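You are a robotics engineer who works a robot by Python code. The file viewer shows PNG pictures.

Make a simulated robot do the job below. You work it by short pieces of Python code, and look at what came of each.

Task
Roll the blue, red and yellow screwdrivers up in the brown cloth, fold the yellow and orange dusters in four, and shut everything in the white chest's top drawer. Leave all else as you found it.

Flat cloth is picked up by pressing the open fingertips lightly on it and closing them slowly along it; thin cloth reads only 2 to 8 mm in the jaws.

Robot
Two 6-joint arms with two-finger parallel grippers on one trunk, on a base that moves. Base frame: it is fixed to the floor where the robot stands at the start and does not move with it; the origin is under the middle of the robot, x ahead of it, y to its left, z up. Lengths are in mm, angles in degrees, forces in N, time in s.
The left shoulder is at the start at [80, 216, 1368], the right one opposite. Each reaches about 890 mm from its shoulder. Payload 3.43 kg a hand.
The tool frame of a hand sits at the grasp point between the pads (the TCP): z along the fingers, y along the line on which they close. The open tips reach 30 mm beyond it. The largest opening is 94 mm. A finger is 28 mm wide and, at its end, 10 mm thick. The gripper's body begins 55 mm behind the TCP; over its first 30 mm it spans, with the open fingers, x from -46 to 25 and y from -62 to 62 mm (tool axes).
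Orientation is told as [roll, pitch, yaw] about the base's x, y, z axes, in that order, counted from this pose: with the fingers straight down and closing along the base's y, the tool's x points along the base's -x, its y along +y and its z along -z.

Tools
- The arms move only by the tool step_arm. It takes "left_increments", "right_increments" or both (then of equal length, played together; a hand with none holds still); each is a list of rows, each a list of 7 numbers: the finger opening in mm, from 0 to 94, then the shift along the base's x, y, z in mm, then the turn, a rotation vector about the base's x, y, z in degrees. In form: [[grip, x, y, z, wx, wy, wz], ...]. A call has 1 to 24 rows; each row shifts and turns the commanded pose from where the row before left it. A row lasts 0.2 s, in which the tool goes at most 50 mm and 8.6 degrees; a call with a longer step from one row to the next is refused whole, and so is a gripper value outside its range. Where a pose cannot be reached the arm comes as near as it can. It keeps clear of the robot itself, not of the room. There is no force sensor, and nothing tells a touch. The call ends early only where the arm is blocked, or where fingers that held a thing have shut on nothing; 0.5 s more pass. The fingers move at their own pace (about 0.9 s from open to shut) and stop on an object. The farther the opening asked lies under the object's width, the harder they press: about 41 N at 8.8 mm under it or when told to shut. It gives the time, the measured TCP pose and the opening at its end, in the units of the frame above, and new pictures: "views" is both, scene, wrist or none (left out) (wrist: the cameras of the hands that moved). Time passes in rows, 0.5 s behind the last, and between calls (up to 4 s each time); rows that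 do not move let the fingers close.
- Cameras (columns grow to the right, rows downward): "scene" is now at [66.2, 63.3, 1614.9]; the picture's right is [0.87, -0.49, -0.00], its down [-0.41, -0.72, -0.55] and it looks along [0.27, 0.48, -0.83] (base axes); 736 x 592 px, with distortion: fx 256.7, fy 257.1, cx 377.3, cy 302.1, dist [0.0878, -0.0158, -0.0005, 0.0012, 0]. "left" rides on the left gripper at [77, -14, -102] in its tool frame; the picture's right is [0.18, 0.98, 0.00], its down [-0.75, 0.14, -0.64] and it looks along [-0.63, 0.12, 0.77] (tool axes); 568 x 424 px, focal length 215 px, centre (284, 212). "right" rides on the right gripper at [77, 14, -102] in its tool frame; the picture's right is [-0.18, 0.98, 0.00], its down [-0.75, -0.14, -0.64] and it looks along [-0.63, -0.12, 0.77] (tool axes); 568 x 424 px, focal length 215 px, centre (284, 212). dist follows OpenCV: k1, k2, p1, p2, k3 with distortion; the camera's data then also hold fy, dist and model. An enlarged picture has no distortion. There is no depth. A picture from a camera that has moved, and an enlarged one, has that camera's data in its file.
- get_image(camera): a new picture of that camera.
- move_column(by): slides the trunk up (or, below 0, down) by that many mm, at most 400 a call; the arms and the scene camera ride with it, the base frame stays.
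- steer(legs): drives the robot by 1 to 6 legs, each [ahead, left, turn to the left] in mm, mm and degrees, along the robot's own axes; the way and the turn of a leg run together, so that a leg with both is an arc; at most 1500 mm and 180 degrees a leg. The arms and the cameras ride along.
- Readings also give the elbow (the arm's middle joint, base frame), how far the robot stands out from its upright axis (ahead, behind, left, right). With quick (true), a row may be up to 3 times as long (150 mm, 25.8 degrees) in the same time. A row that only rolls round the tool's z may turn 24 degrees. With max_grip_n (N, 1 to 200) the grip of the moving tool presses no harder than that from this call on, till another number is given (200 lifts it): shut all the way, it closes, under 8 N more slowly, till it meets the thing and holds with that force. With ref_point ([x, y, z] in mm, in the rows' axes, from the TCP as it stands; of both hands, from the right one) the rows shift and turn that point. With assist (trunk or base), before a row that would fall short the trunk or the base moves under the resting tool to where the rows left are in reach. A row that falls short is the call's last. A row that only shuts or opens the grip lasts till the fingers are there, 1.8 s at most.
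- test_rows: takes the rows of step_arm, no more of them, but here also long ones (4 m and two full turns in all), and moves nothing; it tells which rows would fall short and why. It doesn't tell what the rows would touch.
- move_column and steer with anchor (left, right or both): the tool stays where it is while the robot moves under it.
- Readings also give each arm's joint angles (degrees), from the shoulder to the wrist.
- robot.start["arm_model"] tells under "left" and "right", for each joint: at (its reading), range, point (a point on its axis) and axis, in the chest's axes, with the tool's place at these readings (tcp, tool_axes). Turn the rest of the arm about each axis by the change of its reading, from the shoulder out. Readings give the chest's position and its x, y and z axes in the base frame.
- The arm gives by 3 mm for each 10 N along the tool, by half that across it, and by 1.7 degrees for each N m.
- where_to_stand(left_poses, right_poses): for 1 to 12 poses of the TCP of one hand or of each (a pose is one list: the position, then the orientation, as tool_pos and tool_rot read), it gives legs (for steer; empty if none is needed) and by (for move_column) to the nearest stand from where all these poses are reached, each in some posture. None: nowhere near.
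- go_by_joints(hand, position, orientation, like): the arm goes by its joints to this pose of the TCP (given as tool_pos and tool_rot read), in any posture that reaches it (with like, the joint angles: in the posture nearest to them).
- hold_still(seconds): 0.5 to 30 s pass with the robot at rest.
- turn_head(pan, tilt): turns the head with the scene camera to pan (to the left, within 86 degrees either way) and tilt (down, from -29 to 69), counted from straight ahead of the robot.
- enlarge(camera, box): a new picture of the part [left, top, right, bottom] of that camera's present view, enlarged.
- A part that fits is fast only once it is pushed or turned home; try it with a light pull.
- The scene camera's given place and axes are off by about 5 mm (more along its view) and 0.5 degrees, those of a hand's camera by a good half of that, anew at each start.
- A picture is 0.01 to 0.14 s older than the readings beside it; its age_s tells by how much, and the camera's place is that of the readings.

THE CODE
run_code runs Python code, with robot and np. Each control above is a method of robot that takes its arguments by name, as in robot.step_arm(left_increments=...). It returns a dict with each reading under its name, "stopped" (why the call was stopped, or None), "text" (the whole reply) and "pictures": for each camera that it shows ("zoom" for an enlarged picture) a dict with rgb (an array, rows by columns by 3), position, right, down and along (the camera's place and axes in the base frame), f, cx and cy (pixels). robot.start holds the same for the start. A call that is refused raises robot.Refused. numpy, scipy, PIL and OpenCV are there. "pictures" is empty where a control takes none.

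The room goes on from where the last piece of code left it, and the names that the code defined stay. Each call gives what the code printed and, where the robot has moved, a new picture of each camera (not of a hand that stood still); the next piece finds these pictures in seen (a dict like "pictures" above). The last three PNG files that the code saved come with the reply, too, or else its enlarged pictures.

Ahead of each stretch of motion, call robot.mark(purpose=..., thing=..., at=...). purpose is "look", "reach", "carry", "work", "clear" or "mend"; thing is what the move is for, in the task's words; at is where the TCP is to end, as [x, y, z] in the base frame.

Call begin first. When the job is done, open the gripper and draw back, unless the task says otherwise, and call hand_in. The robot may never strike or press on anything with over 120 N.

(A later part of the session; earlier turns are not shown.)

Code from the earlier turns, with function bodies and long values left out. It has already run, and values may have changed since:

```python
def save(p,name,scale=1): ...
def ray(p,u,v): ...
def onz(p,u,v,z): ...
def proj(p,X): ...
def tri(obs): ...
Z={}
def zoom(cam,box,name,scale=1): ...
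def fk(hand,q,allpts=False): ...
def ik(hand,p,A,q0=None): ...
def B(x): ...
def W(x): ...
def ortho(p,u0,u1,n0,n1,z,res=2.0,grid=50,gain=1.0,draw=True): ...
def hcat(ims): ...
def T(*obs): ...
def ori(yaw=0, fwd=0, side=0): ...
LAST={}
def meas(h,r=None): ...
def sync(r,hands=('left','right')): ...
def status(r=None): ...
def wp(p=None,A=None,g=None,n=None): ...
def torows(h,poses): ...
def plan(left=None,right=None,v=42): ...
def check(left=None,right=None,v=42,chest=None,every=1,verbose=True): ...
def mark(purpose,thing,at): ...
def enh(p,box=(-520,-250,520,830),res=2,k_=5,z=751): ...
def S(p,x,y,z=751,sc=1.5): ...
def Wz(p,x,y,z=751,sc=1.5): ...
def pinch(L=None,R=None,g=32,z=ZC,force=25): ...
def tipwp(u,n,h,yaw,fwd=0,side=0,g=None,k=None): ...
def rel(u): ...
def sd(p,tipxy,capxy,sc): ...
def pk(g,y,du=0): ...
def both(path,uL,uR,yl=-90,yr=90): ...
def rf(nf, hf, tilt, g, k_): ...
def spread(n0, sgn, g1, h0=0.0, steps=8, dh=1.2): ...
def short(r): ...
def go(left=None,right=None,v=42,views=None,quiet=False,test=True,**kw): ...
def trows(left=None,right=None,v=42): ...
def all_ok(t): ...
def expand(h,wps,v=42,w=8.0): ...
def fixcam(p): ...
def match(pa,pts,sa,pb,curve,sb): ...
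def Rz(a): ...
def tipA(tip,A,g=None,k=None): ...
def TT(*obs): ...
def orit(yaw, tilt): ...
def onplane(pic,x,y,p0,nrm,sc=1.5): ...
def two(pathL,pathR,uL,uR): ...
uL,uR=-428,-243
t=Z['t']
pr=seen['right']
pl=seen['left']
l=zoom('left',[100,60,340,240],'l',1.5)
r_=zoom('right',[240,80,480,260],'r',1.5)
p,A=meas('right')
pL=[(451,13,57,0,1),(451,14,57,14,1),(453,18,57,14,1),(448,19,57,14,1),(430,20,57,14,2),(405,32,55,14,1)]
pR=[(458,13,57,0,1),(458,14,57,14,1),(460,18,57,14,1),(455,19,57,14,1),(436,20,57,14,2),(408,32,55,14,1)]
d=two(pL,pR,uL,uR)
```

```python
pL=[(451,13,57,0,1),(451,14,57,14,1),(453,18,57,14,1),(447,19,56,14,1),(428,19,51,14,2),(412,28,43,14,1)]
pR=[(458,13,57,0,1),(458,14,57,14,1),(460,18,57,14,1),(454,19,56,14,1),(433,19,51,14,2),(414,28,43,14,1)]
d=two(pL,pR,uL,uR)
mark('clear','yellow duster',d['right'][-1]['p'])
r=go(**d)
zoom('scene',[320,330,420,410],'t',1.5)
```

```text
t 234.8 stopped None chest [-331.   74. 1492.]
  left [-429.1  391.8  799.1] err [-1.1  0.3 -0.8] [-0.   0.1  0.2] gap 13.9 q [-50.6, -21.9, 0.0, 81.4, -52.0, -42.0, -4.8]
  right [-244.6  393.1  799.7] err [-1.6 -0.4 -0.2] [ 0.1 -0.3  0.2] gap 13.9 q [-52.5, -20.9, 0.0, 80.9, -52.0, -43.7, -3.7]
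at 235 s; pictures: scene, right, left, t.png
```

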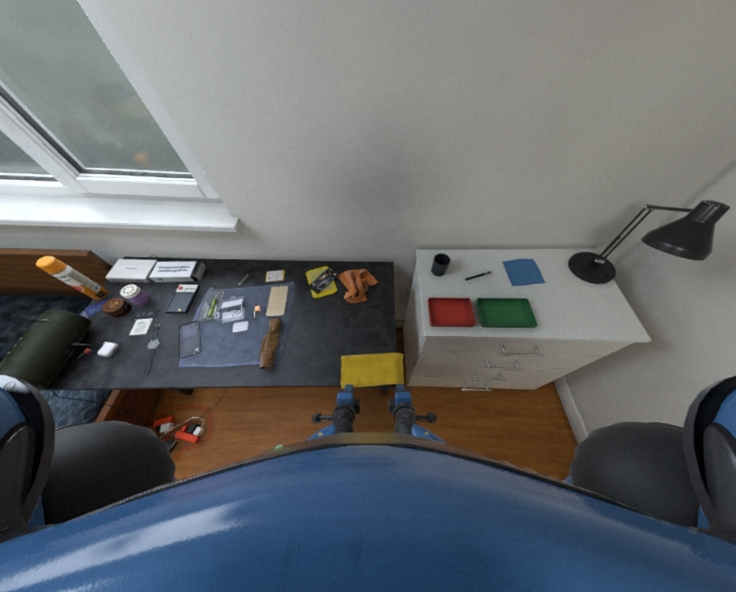

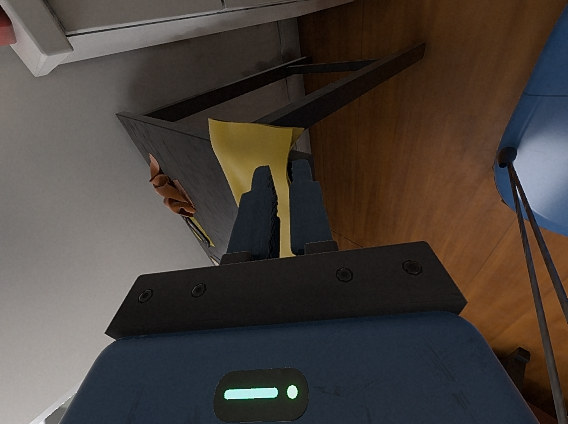

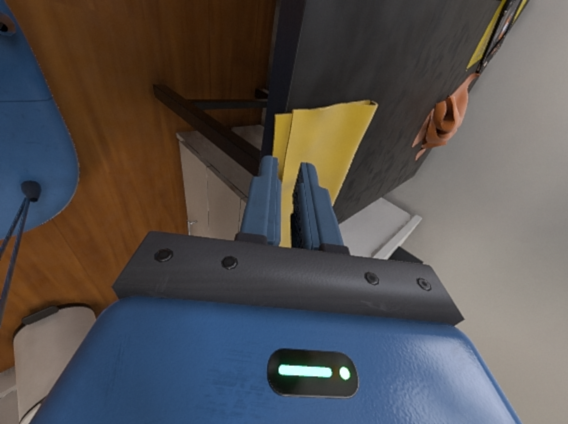

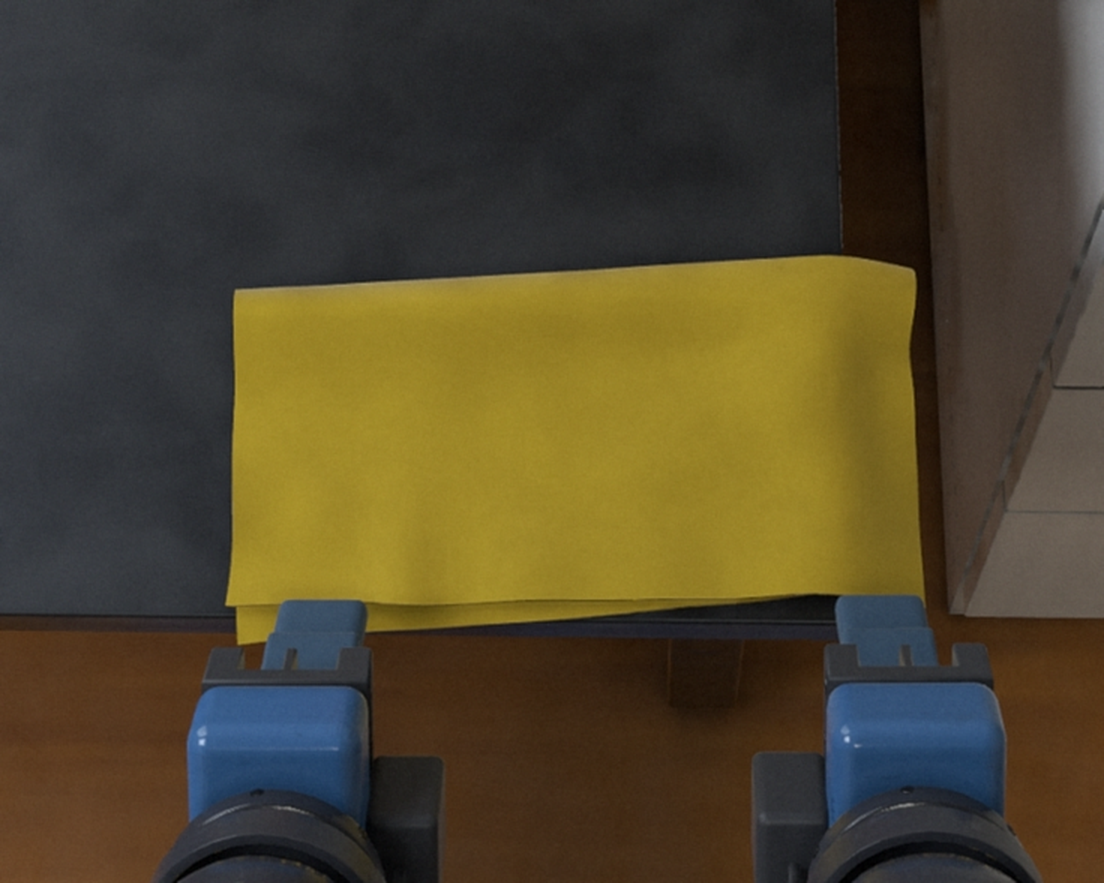

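```python
t=Z['t']
for nm,x,y,z in [('fold L',235,290,756),('fold R',840,255,756),('farR',915,270,745),('A',227,604,754),('B',240,643,750),('D',922,596,752),('mid',912,400,750)]: print(nm,S(t,x,y,z).round(0))
lf=[tipwp(-470,450,90,-90,35,0,14,3),tipwp(-680,660,200,-90,25,0,30,10)]
rt=[tipwp(-225,425,70,65,32,-15,24,4),tipwp(-197,488,105,0,0,-50,50,9)]
check(lf,rt); t_=trows(lf,rt)
```

```text
fold L [-473.  541.  756.]
fold R [-254.  555.  756.]
farR [-226.  553.  745.]
A [-467.  430.  754.]
B [-462.  418.  750.]
D [-230.  434.  752.]
mid [-230.  503.  750.]
left 15 rows; bad [] min [ -42.  -25.    0.   88.  -41.  -76. -108.] max [ 18.  12.   0. 103.   8. -40. -22.] maxstep 17.0
right 15 rows; bad [] min [-44. -27.   0.  71. -41. -92. -58.] max [ 17.   3.   0.  98.  47. -33. -13.] maxstep 18.0
15 every row is in reach
at 235 s; pictures: scene
```

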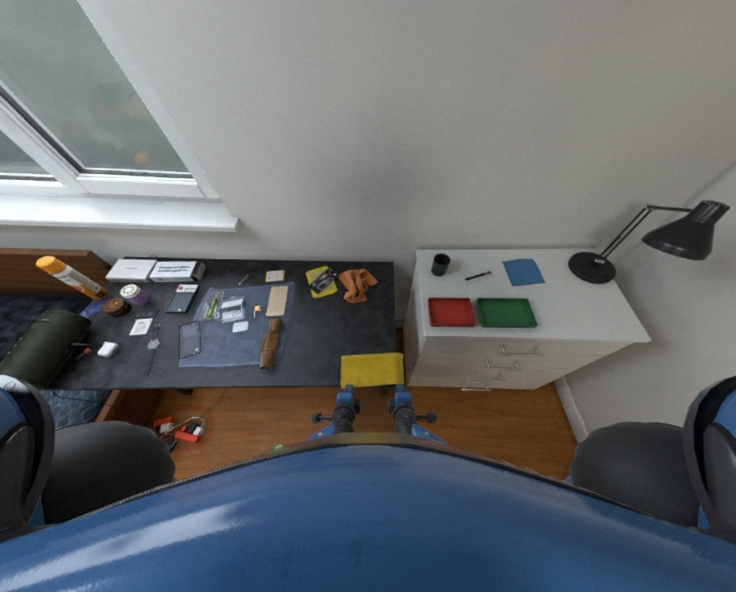

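```python
mark('reach','yellow duster',[-174,488,784])
r=go(lf,rt)
r=robot.move_column(by=-90); sync(r); status()
zoom('scene',[320,330,450,430],'t',1.5)
zoom('right',[170,70,400,260],'r',1.5)
```

```text
t 238.7 stopped None chest [-332.   74. 1492.]
  left [-681.9  647.6  977. ] err [-1.9  0.3 -0.2] [ 0.  -0.2 -0. ] gap 31.0 q [18.1, 11.8, 0.0, 88.1, 8.0, -76.2, -108.6]
  right [-175.8  487.3  874.3] err [-1.8 -0.7  0. ] [-0.   0.3  0. ] gap 50.9 q [16.7, 2.5, 0.0, 70.8, 47.6, -91.5, -23.2]
t 240.4 stopped None chest [-332.   74. 1402.]
  left [-681.7  648.2  887.4] err [0. 0. 0.] [0. 0. 0.] gap 31.0 q [18.1, 11.9, 0.0, 88.0, 8.0, -76.1, -108.5]
  right [-175.9  487.6  784.9] err [0. 0. 0.] [0. 0. 0.] gap 50.9 q [16.6, 2.6, 0.0, 70.8, 47.6, -91.5, -23.3]
at 240 s; pictures: scene, right, left, t.png, r.png
```

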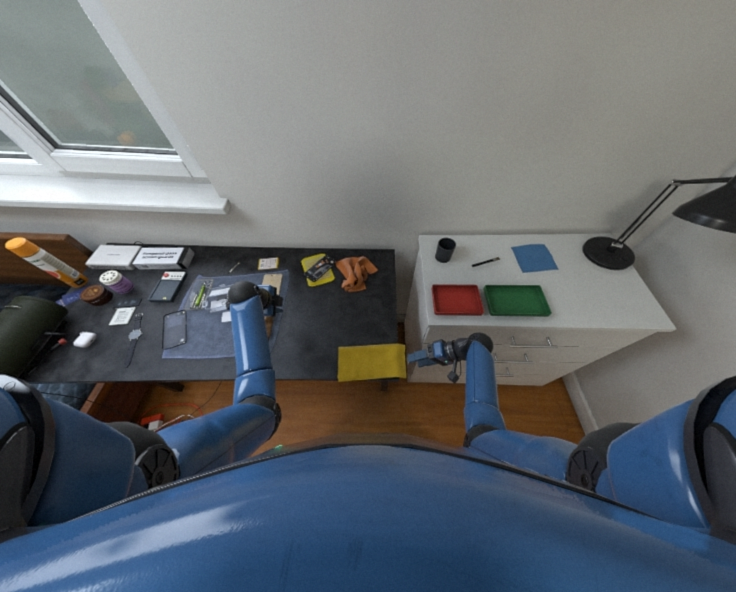

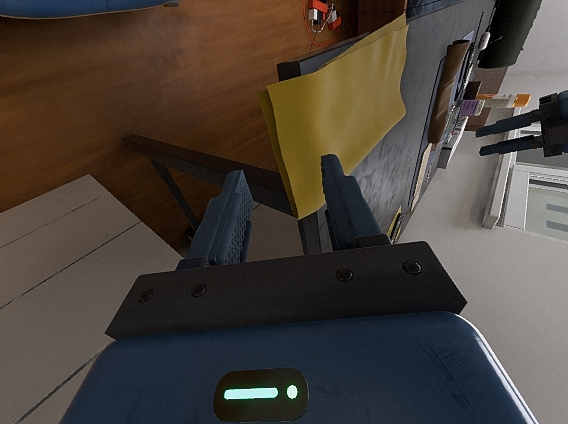

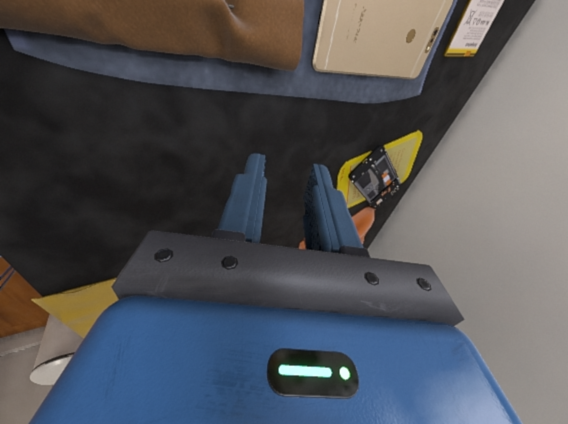

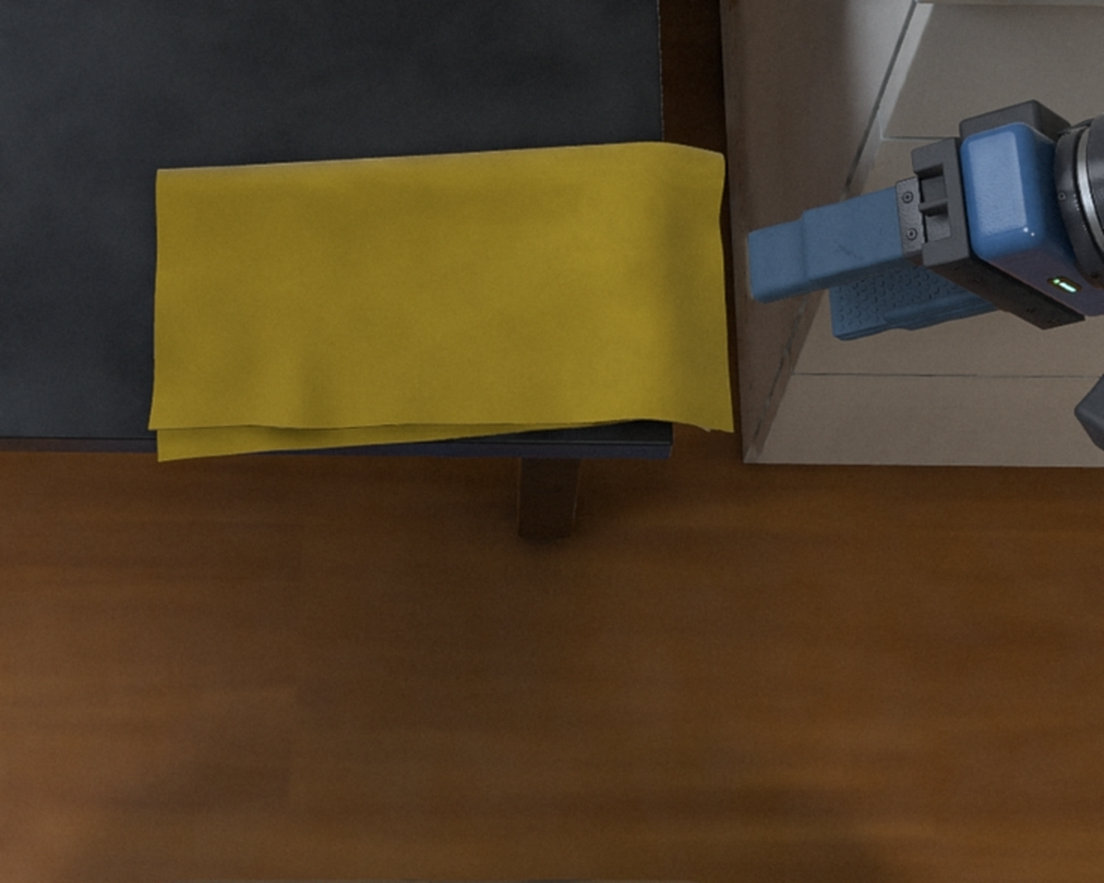

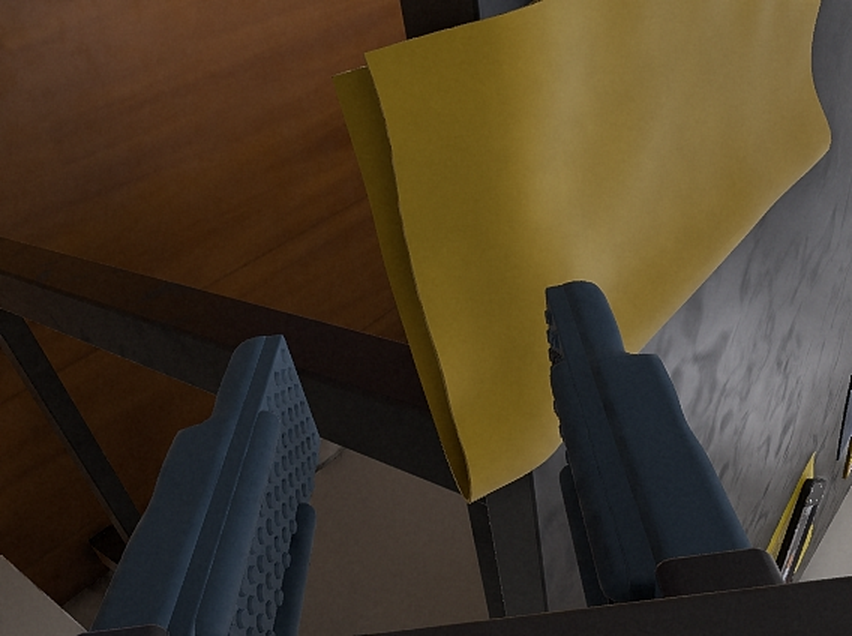

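```python
t,r_=Z['t'],Z['r']; pr=seen['right']
print('D',TT((t,734,432),(r_,365,53)),'far',TT((t,724,155),(r_,470,502)))
print('C on n=433',onplane(r_,335,74,np.array([0,433,0]),np.array([0,1,0])).round(0))
for x,y in [(385,240),(400,300),(420,385)]: print([onplane(r_,x,y,np.array([0,nn,0]),np.array([0,1,0])).round(0) for nn in (470,490,510)])
print('table corner',Wz(pr,299,62,750,1).round(1), T((pr,299,62),(t,671/1.5,440/1.5)))
print('edge far',Wz(r_,532,470,750).round(1),Wz(r_,548,605,750).round(1))
```

```text
D (array([-231.1,  434.7,  734.7]), [1.7, 1.7]) far (array([-227.5,  554.9,  744.7]), [3.9, 3.9])
C on n=433 [-202.  433.  757.]
[array([-216.,  470.,  745.]), array([-252.,  490.,  707.]), array([-288.,  510.,  668.])]
[array([-194.,  470.,  768.]), array([-223.,  490.,  737.]), array([-252.,  510.,  707.])]
[array([-173.,  470.,  791.]), array([-195.,  490.,  768.]), array([-217.,  510.,  744.])]
table corner [-252.3  427.3  750. ] (array([-258.2,  427.3,  745.2]), [0.8, 0.8])
edge far [-252.9  564.3  750. ] [-253.2  633.9  750. ]
at 240 s; pictures: none, as the robot has not moved
```

```python
AR=ori(0,0,-50); yu=np.array([-np.cos(np.radians(50)),0,np.sin(np.radians(50))])
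def lowtip(u,n,z,g,k=None,gc=None): return tipA(np.array([u,n,z])+yu*g/2,AR,g if gc is None else gc,k)
N=493
rt=[lowtip(-205,N,716,64,2),lowtip(-247,N,713,64,2),lowtip(-244,N,724,58,1),lowtip(-242,N,735,46,1),lowtip(-243,N,744,34,1),lowtip(-246,N,749,24,1)]
check(right=rt); mark('reach','yellow duster',rt[-1]['p'])
r=go(right=rt)
zoom('right',[170,70,400,260],'r',1.5)
```

```text
right 8 rows; bad [] min [  5.   2.   0.  64.  48. -88. -24.] max [ 14.   4.   0.  70.  51. -79. -18.] maxstep 4.0
t 242.5 stopped None chest [-331.   74. 1402.]
  left [-681.6  648.3  886.8] err [ 0.2  0.1 -0.6] [0. 0. 0.] gap 31.0 q [18.1, 11.9, 0.0, 87.9, 8.0, -76.1, -108.5]
  right [-230.3  493.4  776.9] err [ 0.5  0.4 -0.6] [0. 0. 0.] gap 28.9 q [7.5, 2.1, 0.0, 69.9, 49.9, -84.0, -18.4]
at 243 s; pictures: scene, right, r.png
```

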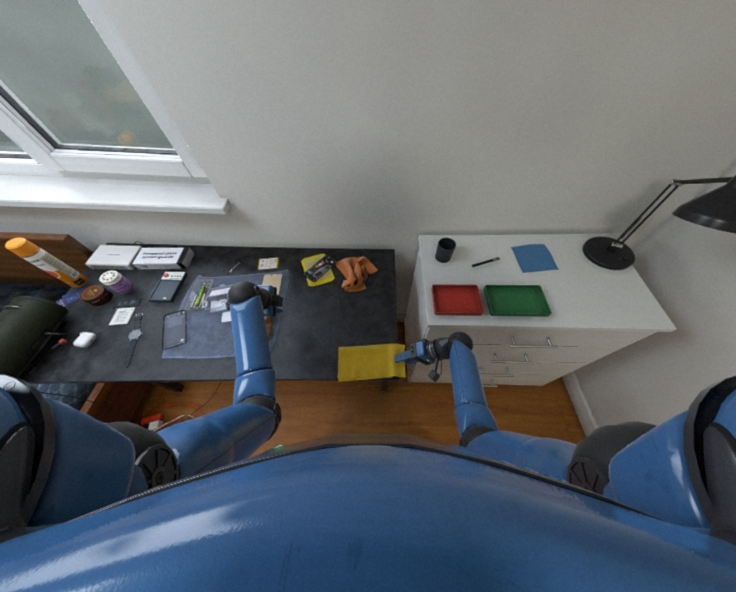

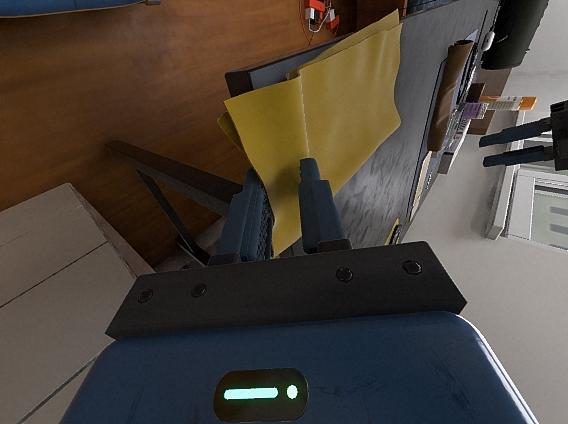

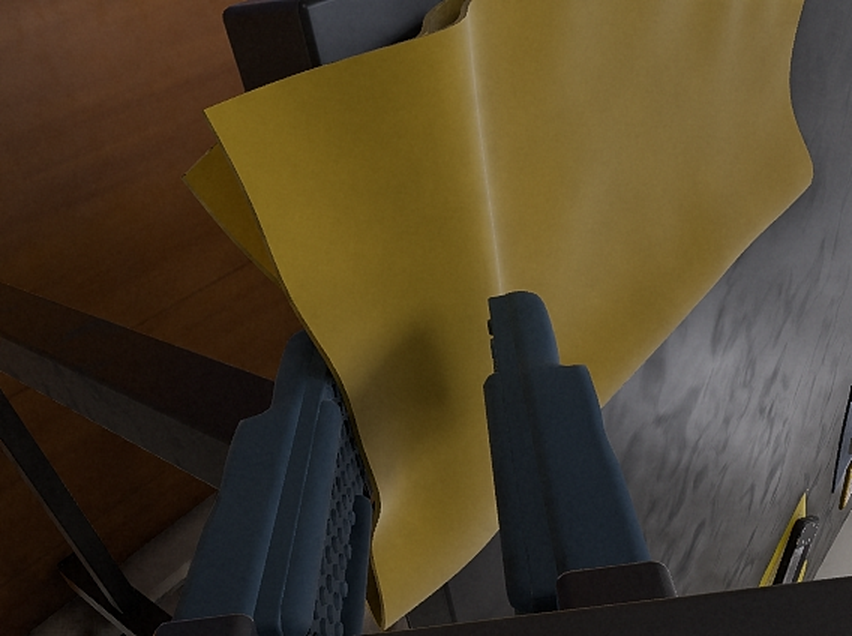

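```python
t=zoom('scene',[370,335,430,385],'t',1.5)
r5=zoom('right',[215,130,335,260],'r',1.5)
```

```text
at 243 s; pictures: t.png, r.png
```

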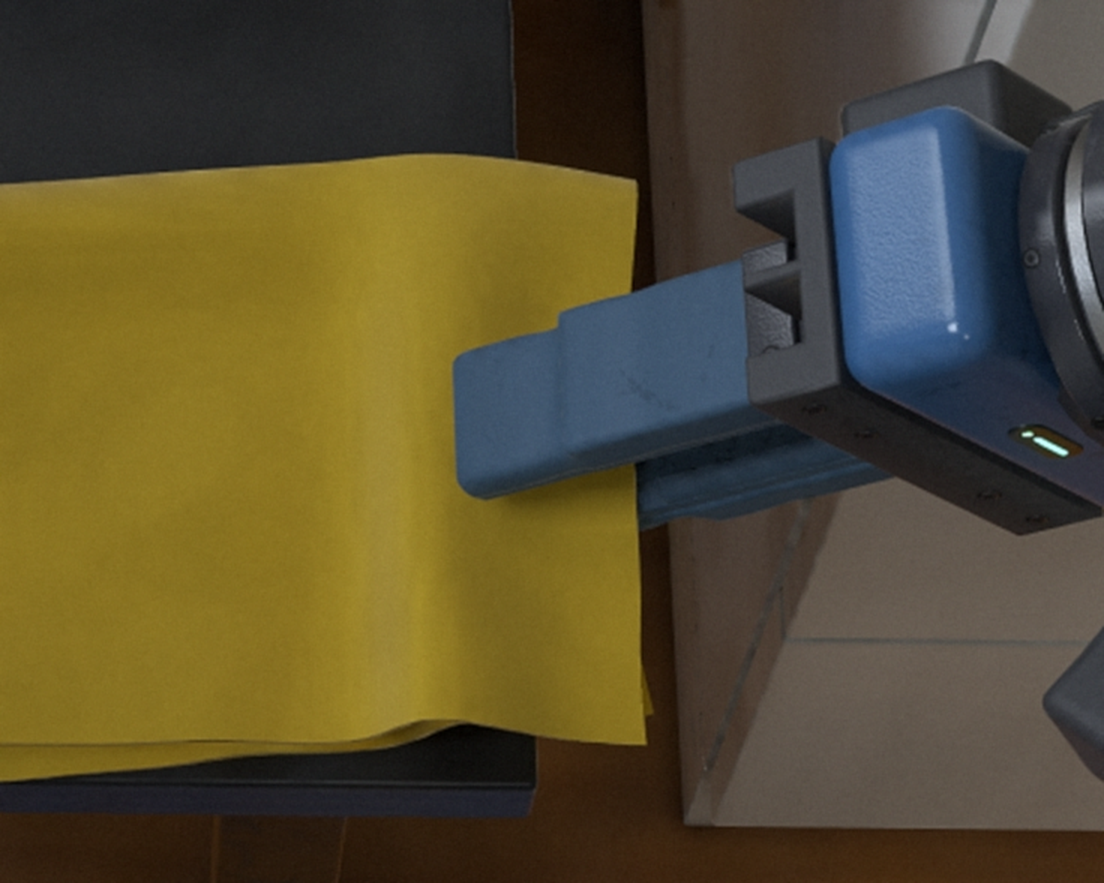

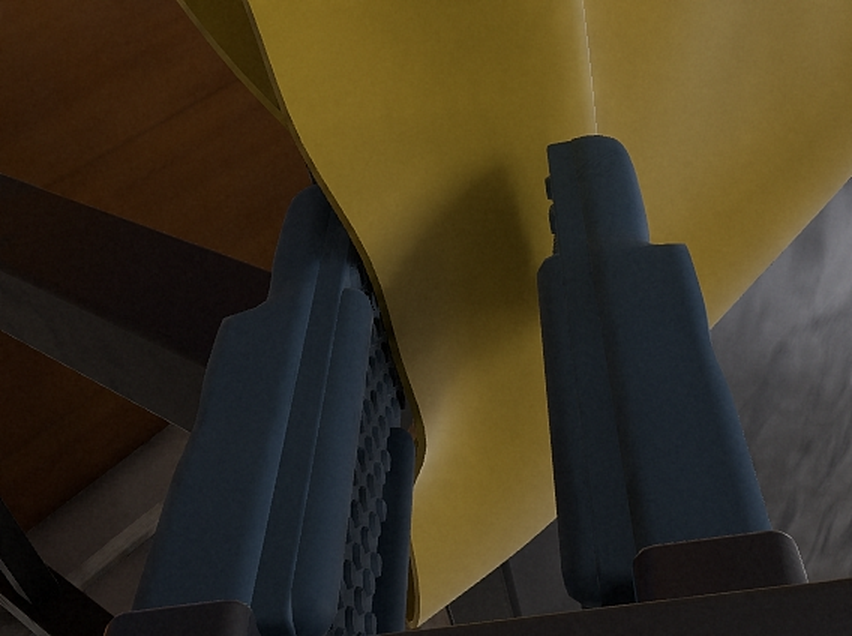

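```python
p,A=meas('right'); g=LAST['right_finger_gap']; sg=np.sign(A[:,1]@yu); print(sg,g)
for x,y in [(325,205),(350,245),(375,300),(395,370),(412,420)]:
    print((x,y),[(A.T@(onplane(r5,x,y,p-yu*(g/2-d_),yu)-p)).round(0) for d_ in (0,2)])
print(S(t,638,500,758).round(0),S(t,457,430,775).round(0),'lower tip',(p+30*A[:,2]-yu*g/2).round(0),'upper',(p+30*A[:,2]+yu*g/2).round(0))
print('edge pt',[(A.T@(X-p)).round(1) for X in [S(t,638,500,758),S(t,638,500,762)]])
```

```text
1.0 28.9
(325, 205) [array([ 20., -14.,  11.]), array([ 24., -12.,   3.])]
(350, 245) [array([ 10., -14.,  17.]), array([ 15., -12.,   9.])]
(375, 300) [array([ -2., -14.,  22.]), array([  4., -12.,  13.])]
(395, 370) [array([-14., -14.,  21.]), array([ -8., -12.,  13.])]
(412, 420) [array([-25., -14.,  23.]), array([-18., -12.,  14.])]
[-232.  480.  758.] [-269.  489.  775.] lower tip [-244.  493.  747.] upper [-263.  493.  769.]
edge pt [array([ 13.1, -13.4,  13.5]), array([ 14.4, -10. ,  11.2])]
at 243 s; pictures: none, as the robot has not moved
```

```python
rt=[lowtip(-246,N,749,22,1,10),lowtip(-246,N,749,14,1,0),lowtip(-247,N,751,5,1,0),wp(n=2)]
r=go(right=rt,max_grip_n=30)
r5=zoom('right',[170,70,400,260],'r',1.5); t=zoom('scene',[370,335,430,385],'t',1)
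```

```text
t 244.7 stopped None chest [-332.   74. 1402.]
  left [-681.8  648.1  886.7] err [-0.  -0.1 -0.7] [0. 0. 0.] gap 31.0 q [18.1, 11.9, 0.0, 87.9, 8.0, -76.1, -108.5]
  right [-225.7  493.2  772.4] err [-0.1  0.2  0.2] [0.1 0.1 0.1] gap 6.1 q [8.3, 2.6, 0.0, 68.4, 49.8, -83.9, -19.8]
at 246 s; pictures: scene, right, r.png, t.png
```

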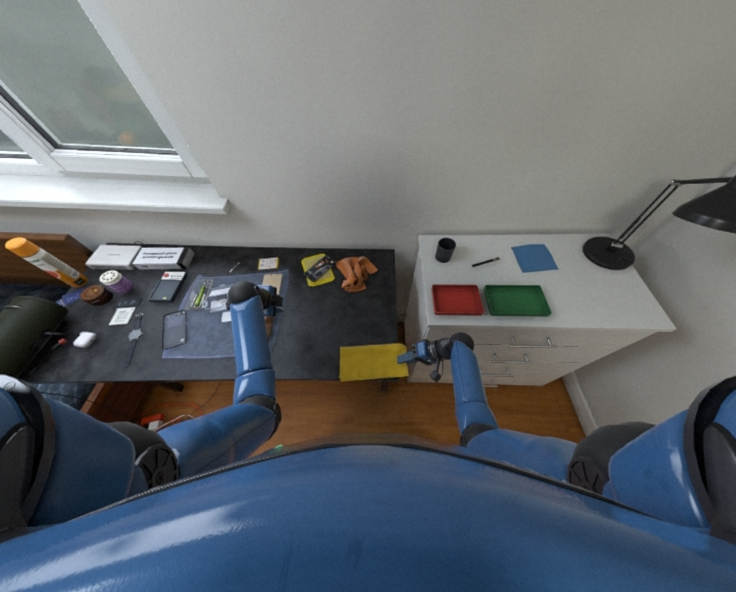

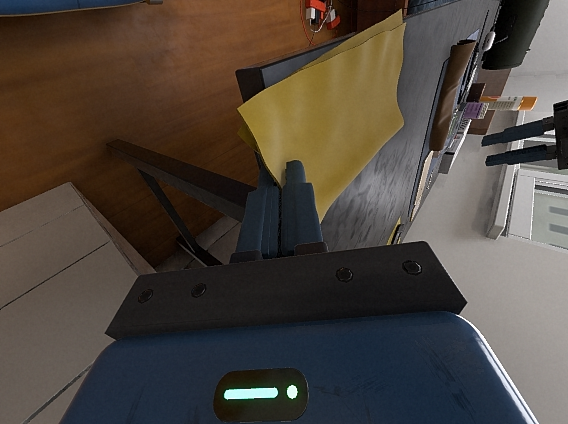

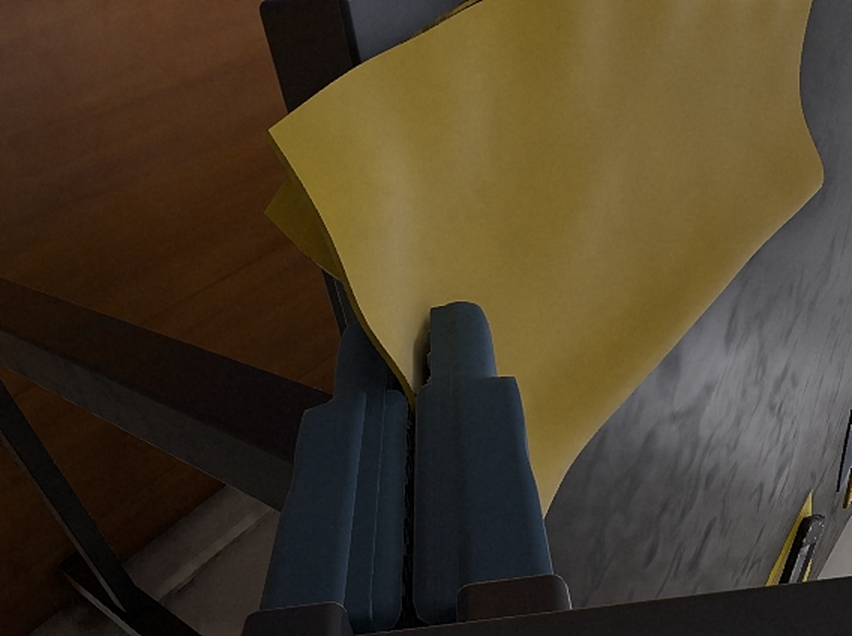

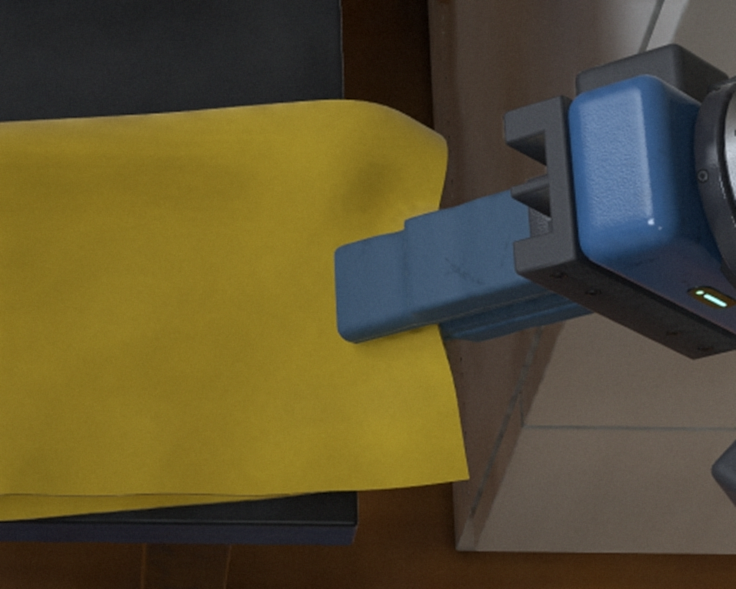

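```python
def sp(path,yaw=0,fwd=0): return [tipwp(u_,n_,h_,yaw,fwd,s_,g_,k_) for u_,n_,h_,s_,g_,k_ in path]
p1=sp([(-270,491,55,-48,0,2),(-330,482,145,-42,0,3),(-410,470,220,-35,0,3),(-470,462,243,-30,0,2)])
p2=sp([(-530,460,212,-30,0,2),(-605,460,150,-30,0,3),(-655,460,105,-33,0,2),(-625,460,88,-40,0,2),(-580,460,52,-48,0,2),(-555,460,22,-55,0,2)])
check(right=p1+p2); t_=trows(right=p1+p2)
```

```text
right 23 rows; bad [] min [ -53.   -4.    0.   57.   19. -103.  -14.] max [  6.  27.   0. 116.  61. -47.  51.] maxstep 11.0
23 right hand would fall short: row 16, 17 (row 16: the arm would meet the other arm; short by 19.0 mm and 1.0 degrees; another posture of the arm reaches the last pose; with assist the robot looks for a place from which the rows are in reach)
at 248 s; pictures: scene
```

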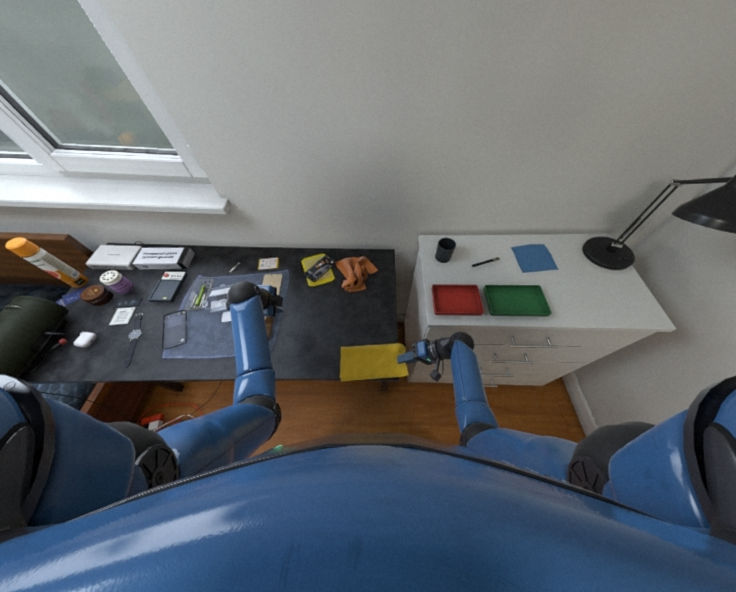

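```python
lf=[tipwp(-790,655,140,-90,25,0,30,10)]
mark('work','yellow duster',p1[-1]['p'])
r=go(lf,p1)
t_=trows(right=p2)
r5=zoom('right',[170,40,430,260],'r',1.5); t=zoom('scene',[280,330,400,420],'t',1)
```

```text
t 250.8 stopped None chest [-332.   75. 1402.]
  left [-790.1  642.7  916.7] err [-0.1  0.4 -0.5] [-0.1  0.2  0. ] gap 31.0 q [30.8, 18.7, 0.0, 83.6, 12.5, -80.7, -120.7]
  right [-455.   463.3 1016.9] err [-0.   1.3 -2.1] [-0.1 -0.2 -0.1] gap 3.4 q [-37.3, 10.4, 0.0, 112.6, 23.9, -102.7, 47.1]
13 every row is in reach
at 252 s; pictures: scene, right, left, r.png, t.png
```

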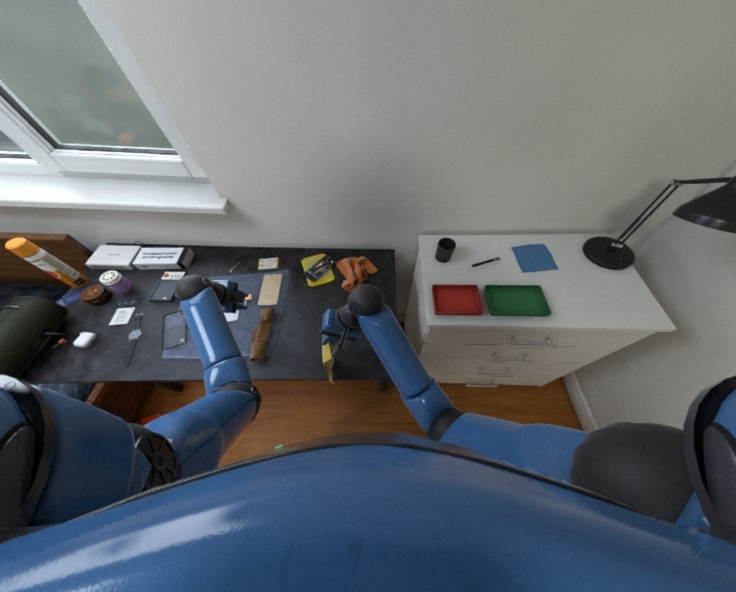

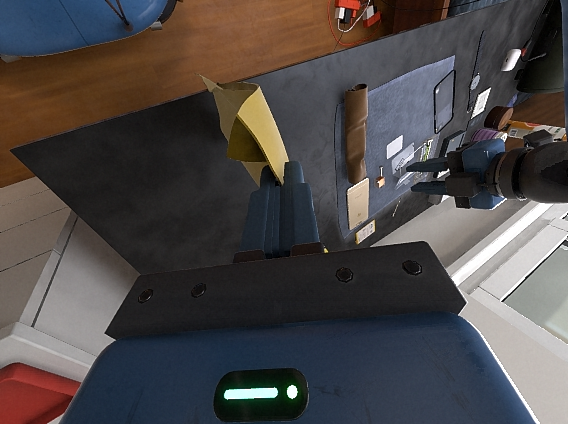

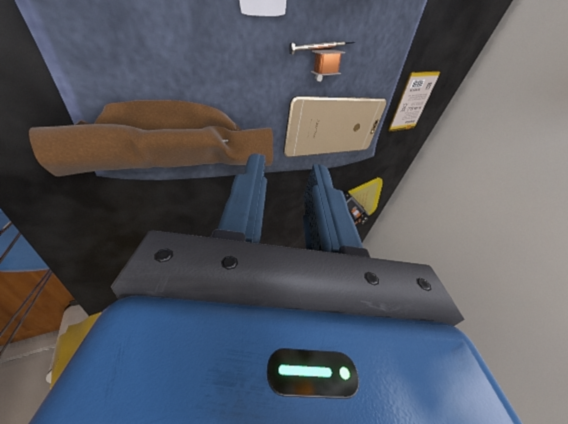

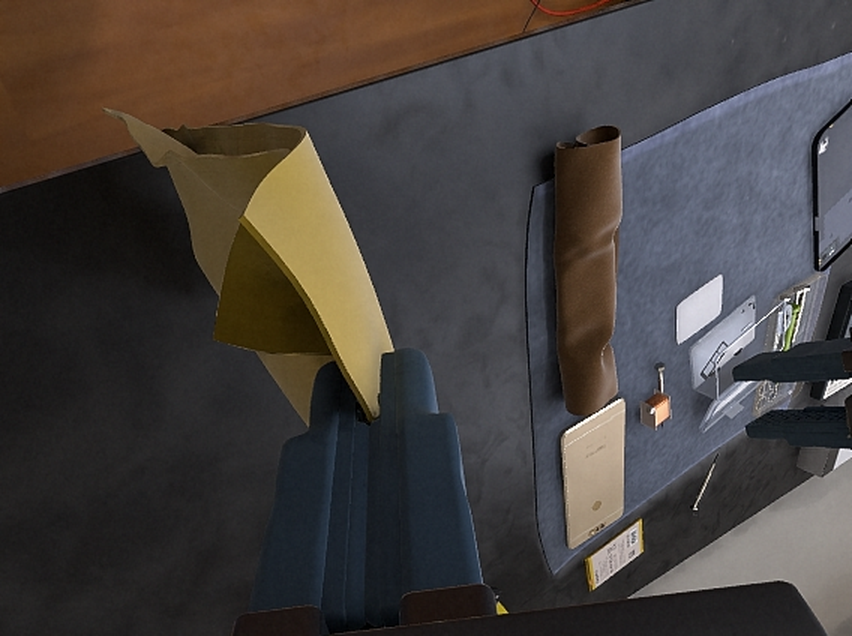

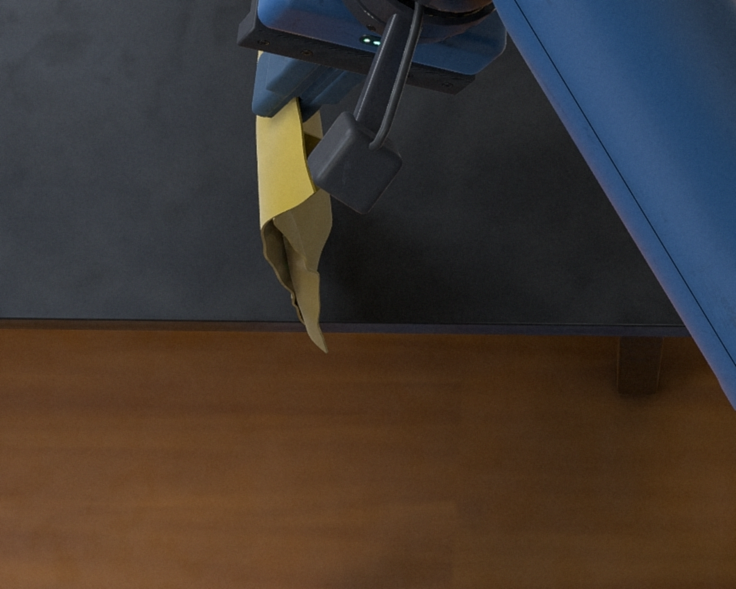

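```python
p2=sp([(-530,460,214,-30,0,2),(-605,460,150,-30,0,3),(-657,460,103,-32,0,2),(-658,460,101,-32,0,1),(-628,460,88,-38,0,2)])
mark('work','yellow duster',p2[-1]['p'])
r=go(right=p2)
r5=zoom('right',[130,20,430,260],'r',1.5); t=zoom('scene',[250,330,350,410],'t',1.5)
```

```text
t 254.5 stopped None chest [-332.   75. 1402.]
  left [-789.8  642.7  916.9] err [ 0.2  0.4 -0.3] [-0.1  0.2  0. ] gap 31.0 q [30.8, 18.7, 0.0, 83.6, 12.6, -80.7, -120.7]
  right [-609.2  461.3  860.4] err [ 0.3  1.3 -1.2] [ 0.  -0.2  0.2] gap 3.4 q [-49.9, 20.8, 0.0, 66.0, 27.3, -59.2, 41.6]
at 254 s; pictures: scene, right, r.png, t.png
```

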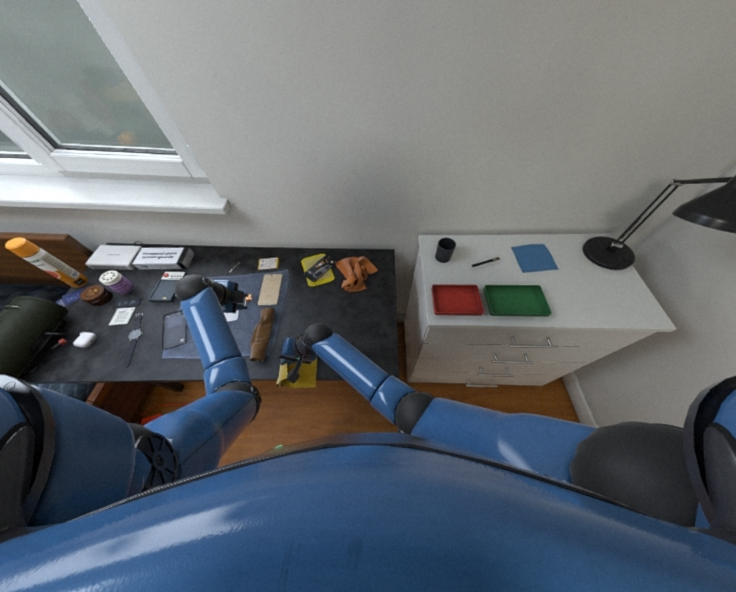

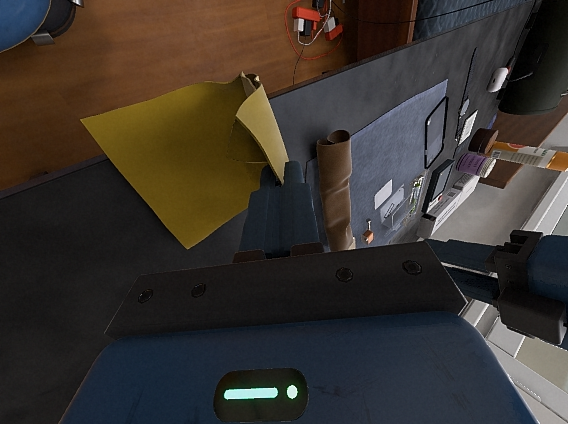

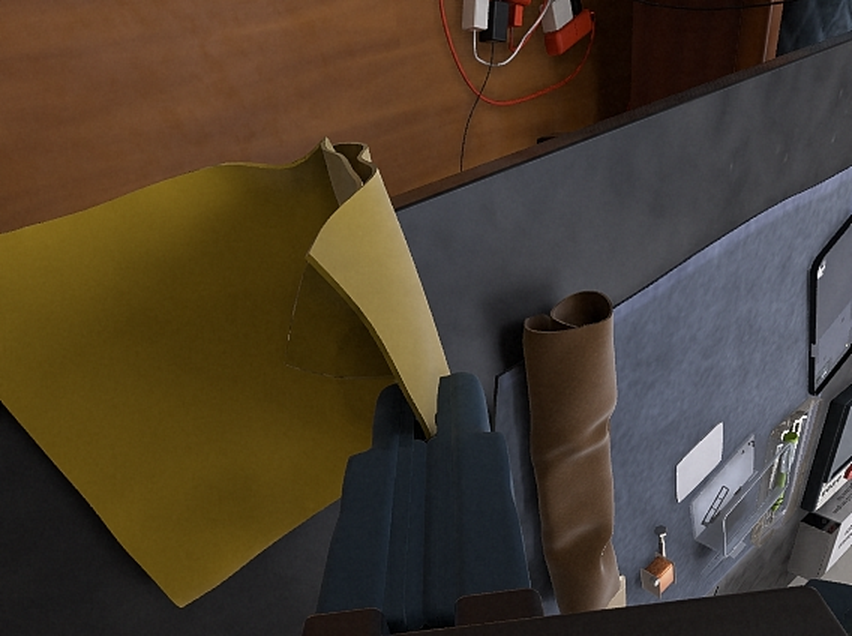

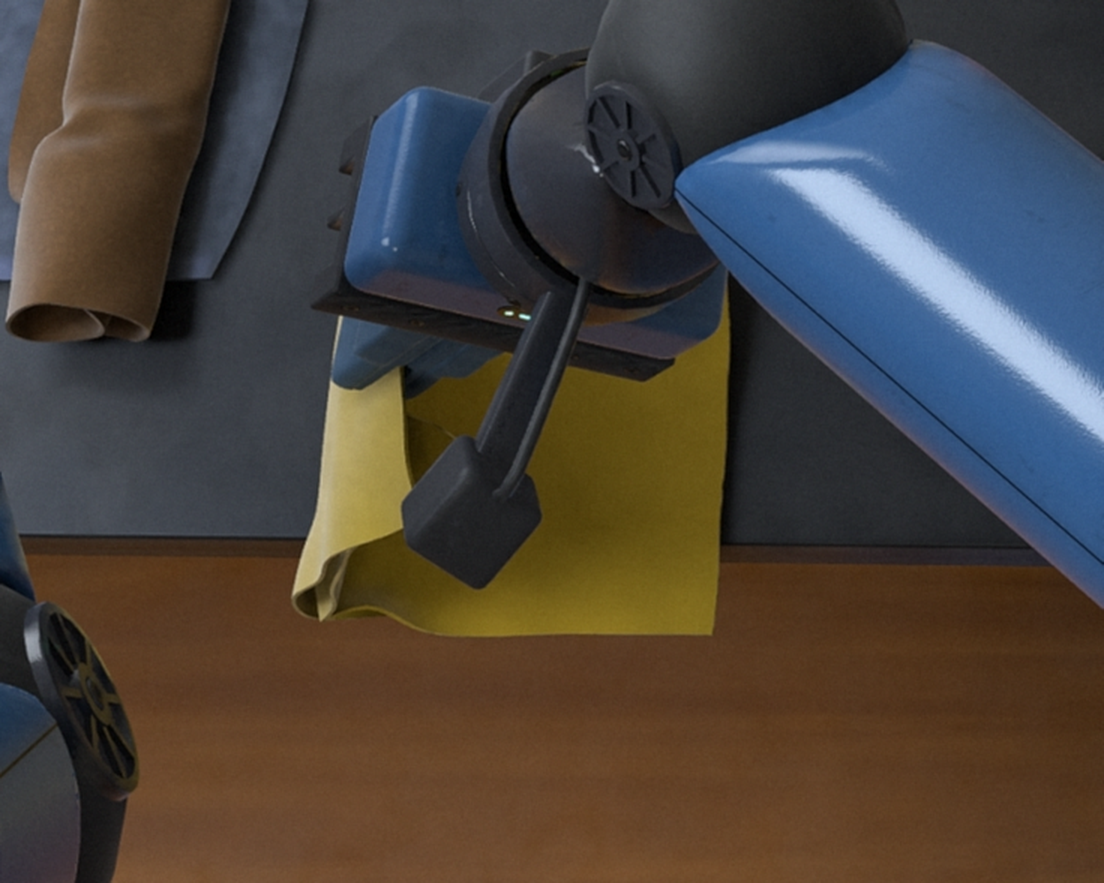

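```python
pr=seen['right']
print('far corner',Wz(pr,188,248,755,1).round(0),'near corner',T((pr,80,119),(t,712/1.5,635/1.5)))
print([S(t,x,y,755).round(0) for x,y in [(730,320),(722,500),(712,635),(440,635),(300,605)]])
print('far edge',Wz(pr,245,210,755,1).round(0))
print('table edge',S(t,800,546,750).round(0))
p,A=meas('right')
for nn in (405,415,425): print(nn,'C',onplane(r5,290,368,np.array([0,nn,0]),np.array([0,1,0])).round(0),'D',onplane(r5,308,255,np.array([0,nn,0]),np.array([0,1,0])).round(0))
print('edge in jaws',(A.T@(onplane(r5,432,438,p+A[:,0]*14,A[:,0])-p)).round(0), 'tip',(p+30*A[:,2]).round(0))
```

```text
far corner [-547.  533.  755.] near corner (array([-540.8,  398. ,  758.9]), [3.1, 3.1])
[array([-546.,  498.,  755.]), array([-541.,  439.,  755.]), array([-539.,  398.,  755.]), array([-622.,  398.,  755.]), array([-666.,  407.,  755.])]
far edge [-618.  528.  755.]
table edge [-516.  427.  750.]
405 C [-575.  405.  899.] D [-595.  405.  864.]
415 C [-582.  415.  875.] D [-612.  415.  824.]
425 C [-590.  425.  851.] D [-629.  425.  784.]
edge in jaws [14.  2. -0.] tip [-628.  461.  837.]
at 254 s; pictures: none, as the robot has not moved
```

```python
p3=sp([(-598,460,66,-45,0,2),(-572,457,42,-50,0,2),(-568,464,26,-52,0,1),(-570,469,18,-52,0,1)])
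check(right=p3); mark('work','yellow duster',p3[-1]['p'])
r=go(right=p3)
r5=zoom('right',[130,20,430,260],'r',1.5); t=zoom('scene',[265,335,345,405],'t',1.5)
```

```text
right 6 rows; bad [] min [-48.  12.   0.  53.  32. -56.   7.] max [-40.  18.   0.  67.  57. -45.  37.] maxstep 8.0
t 256.2 stopped None chest [-332.   74. 1402.]
  left [-789.9  642.6  916.8] err [ 0.1  0.2 -0.4] [-0.1  0.2  0. ] gap 31.0 q [30.8, 18.7, 0.0, 83.6, 12.5, -80.7, -120.7]
  right [-545.7  469.7  785.7] err [ 0.6  0.7 -0.8] [-0.1 -0.4  0.1] gap 3.4 q [-40.2, 15.3, 0.0, 53.4, 56.5, -45.8, 7.4]
at 256 s; pictures: scene, right, r.png, t.png
```

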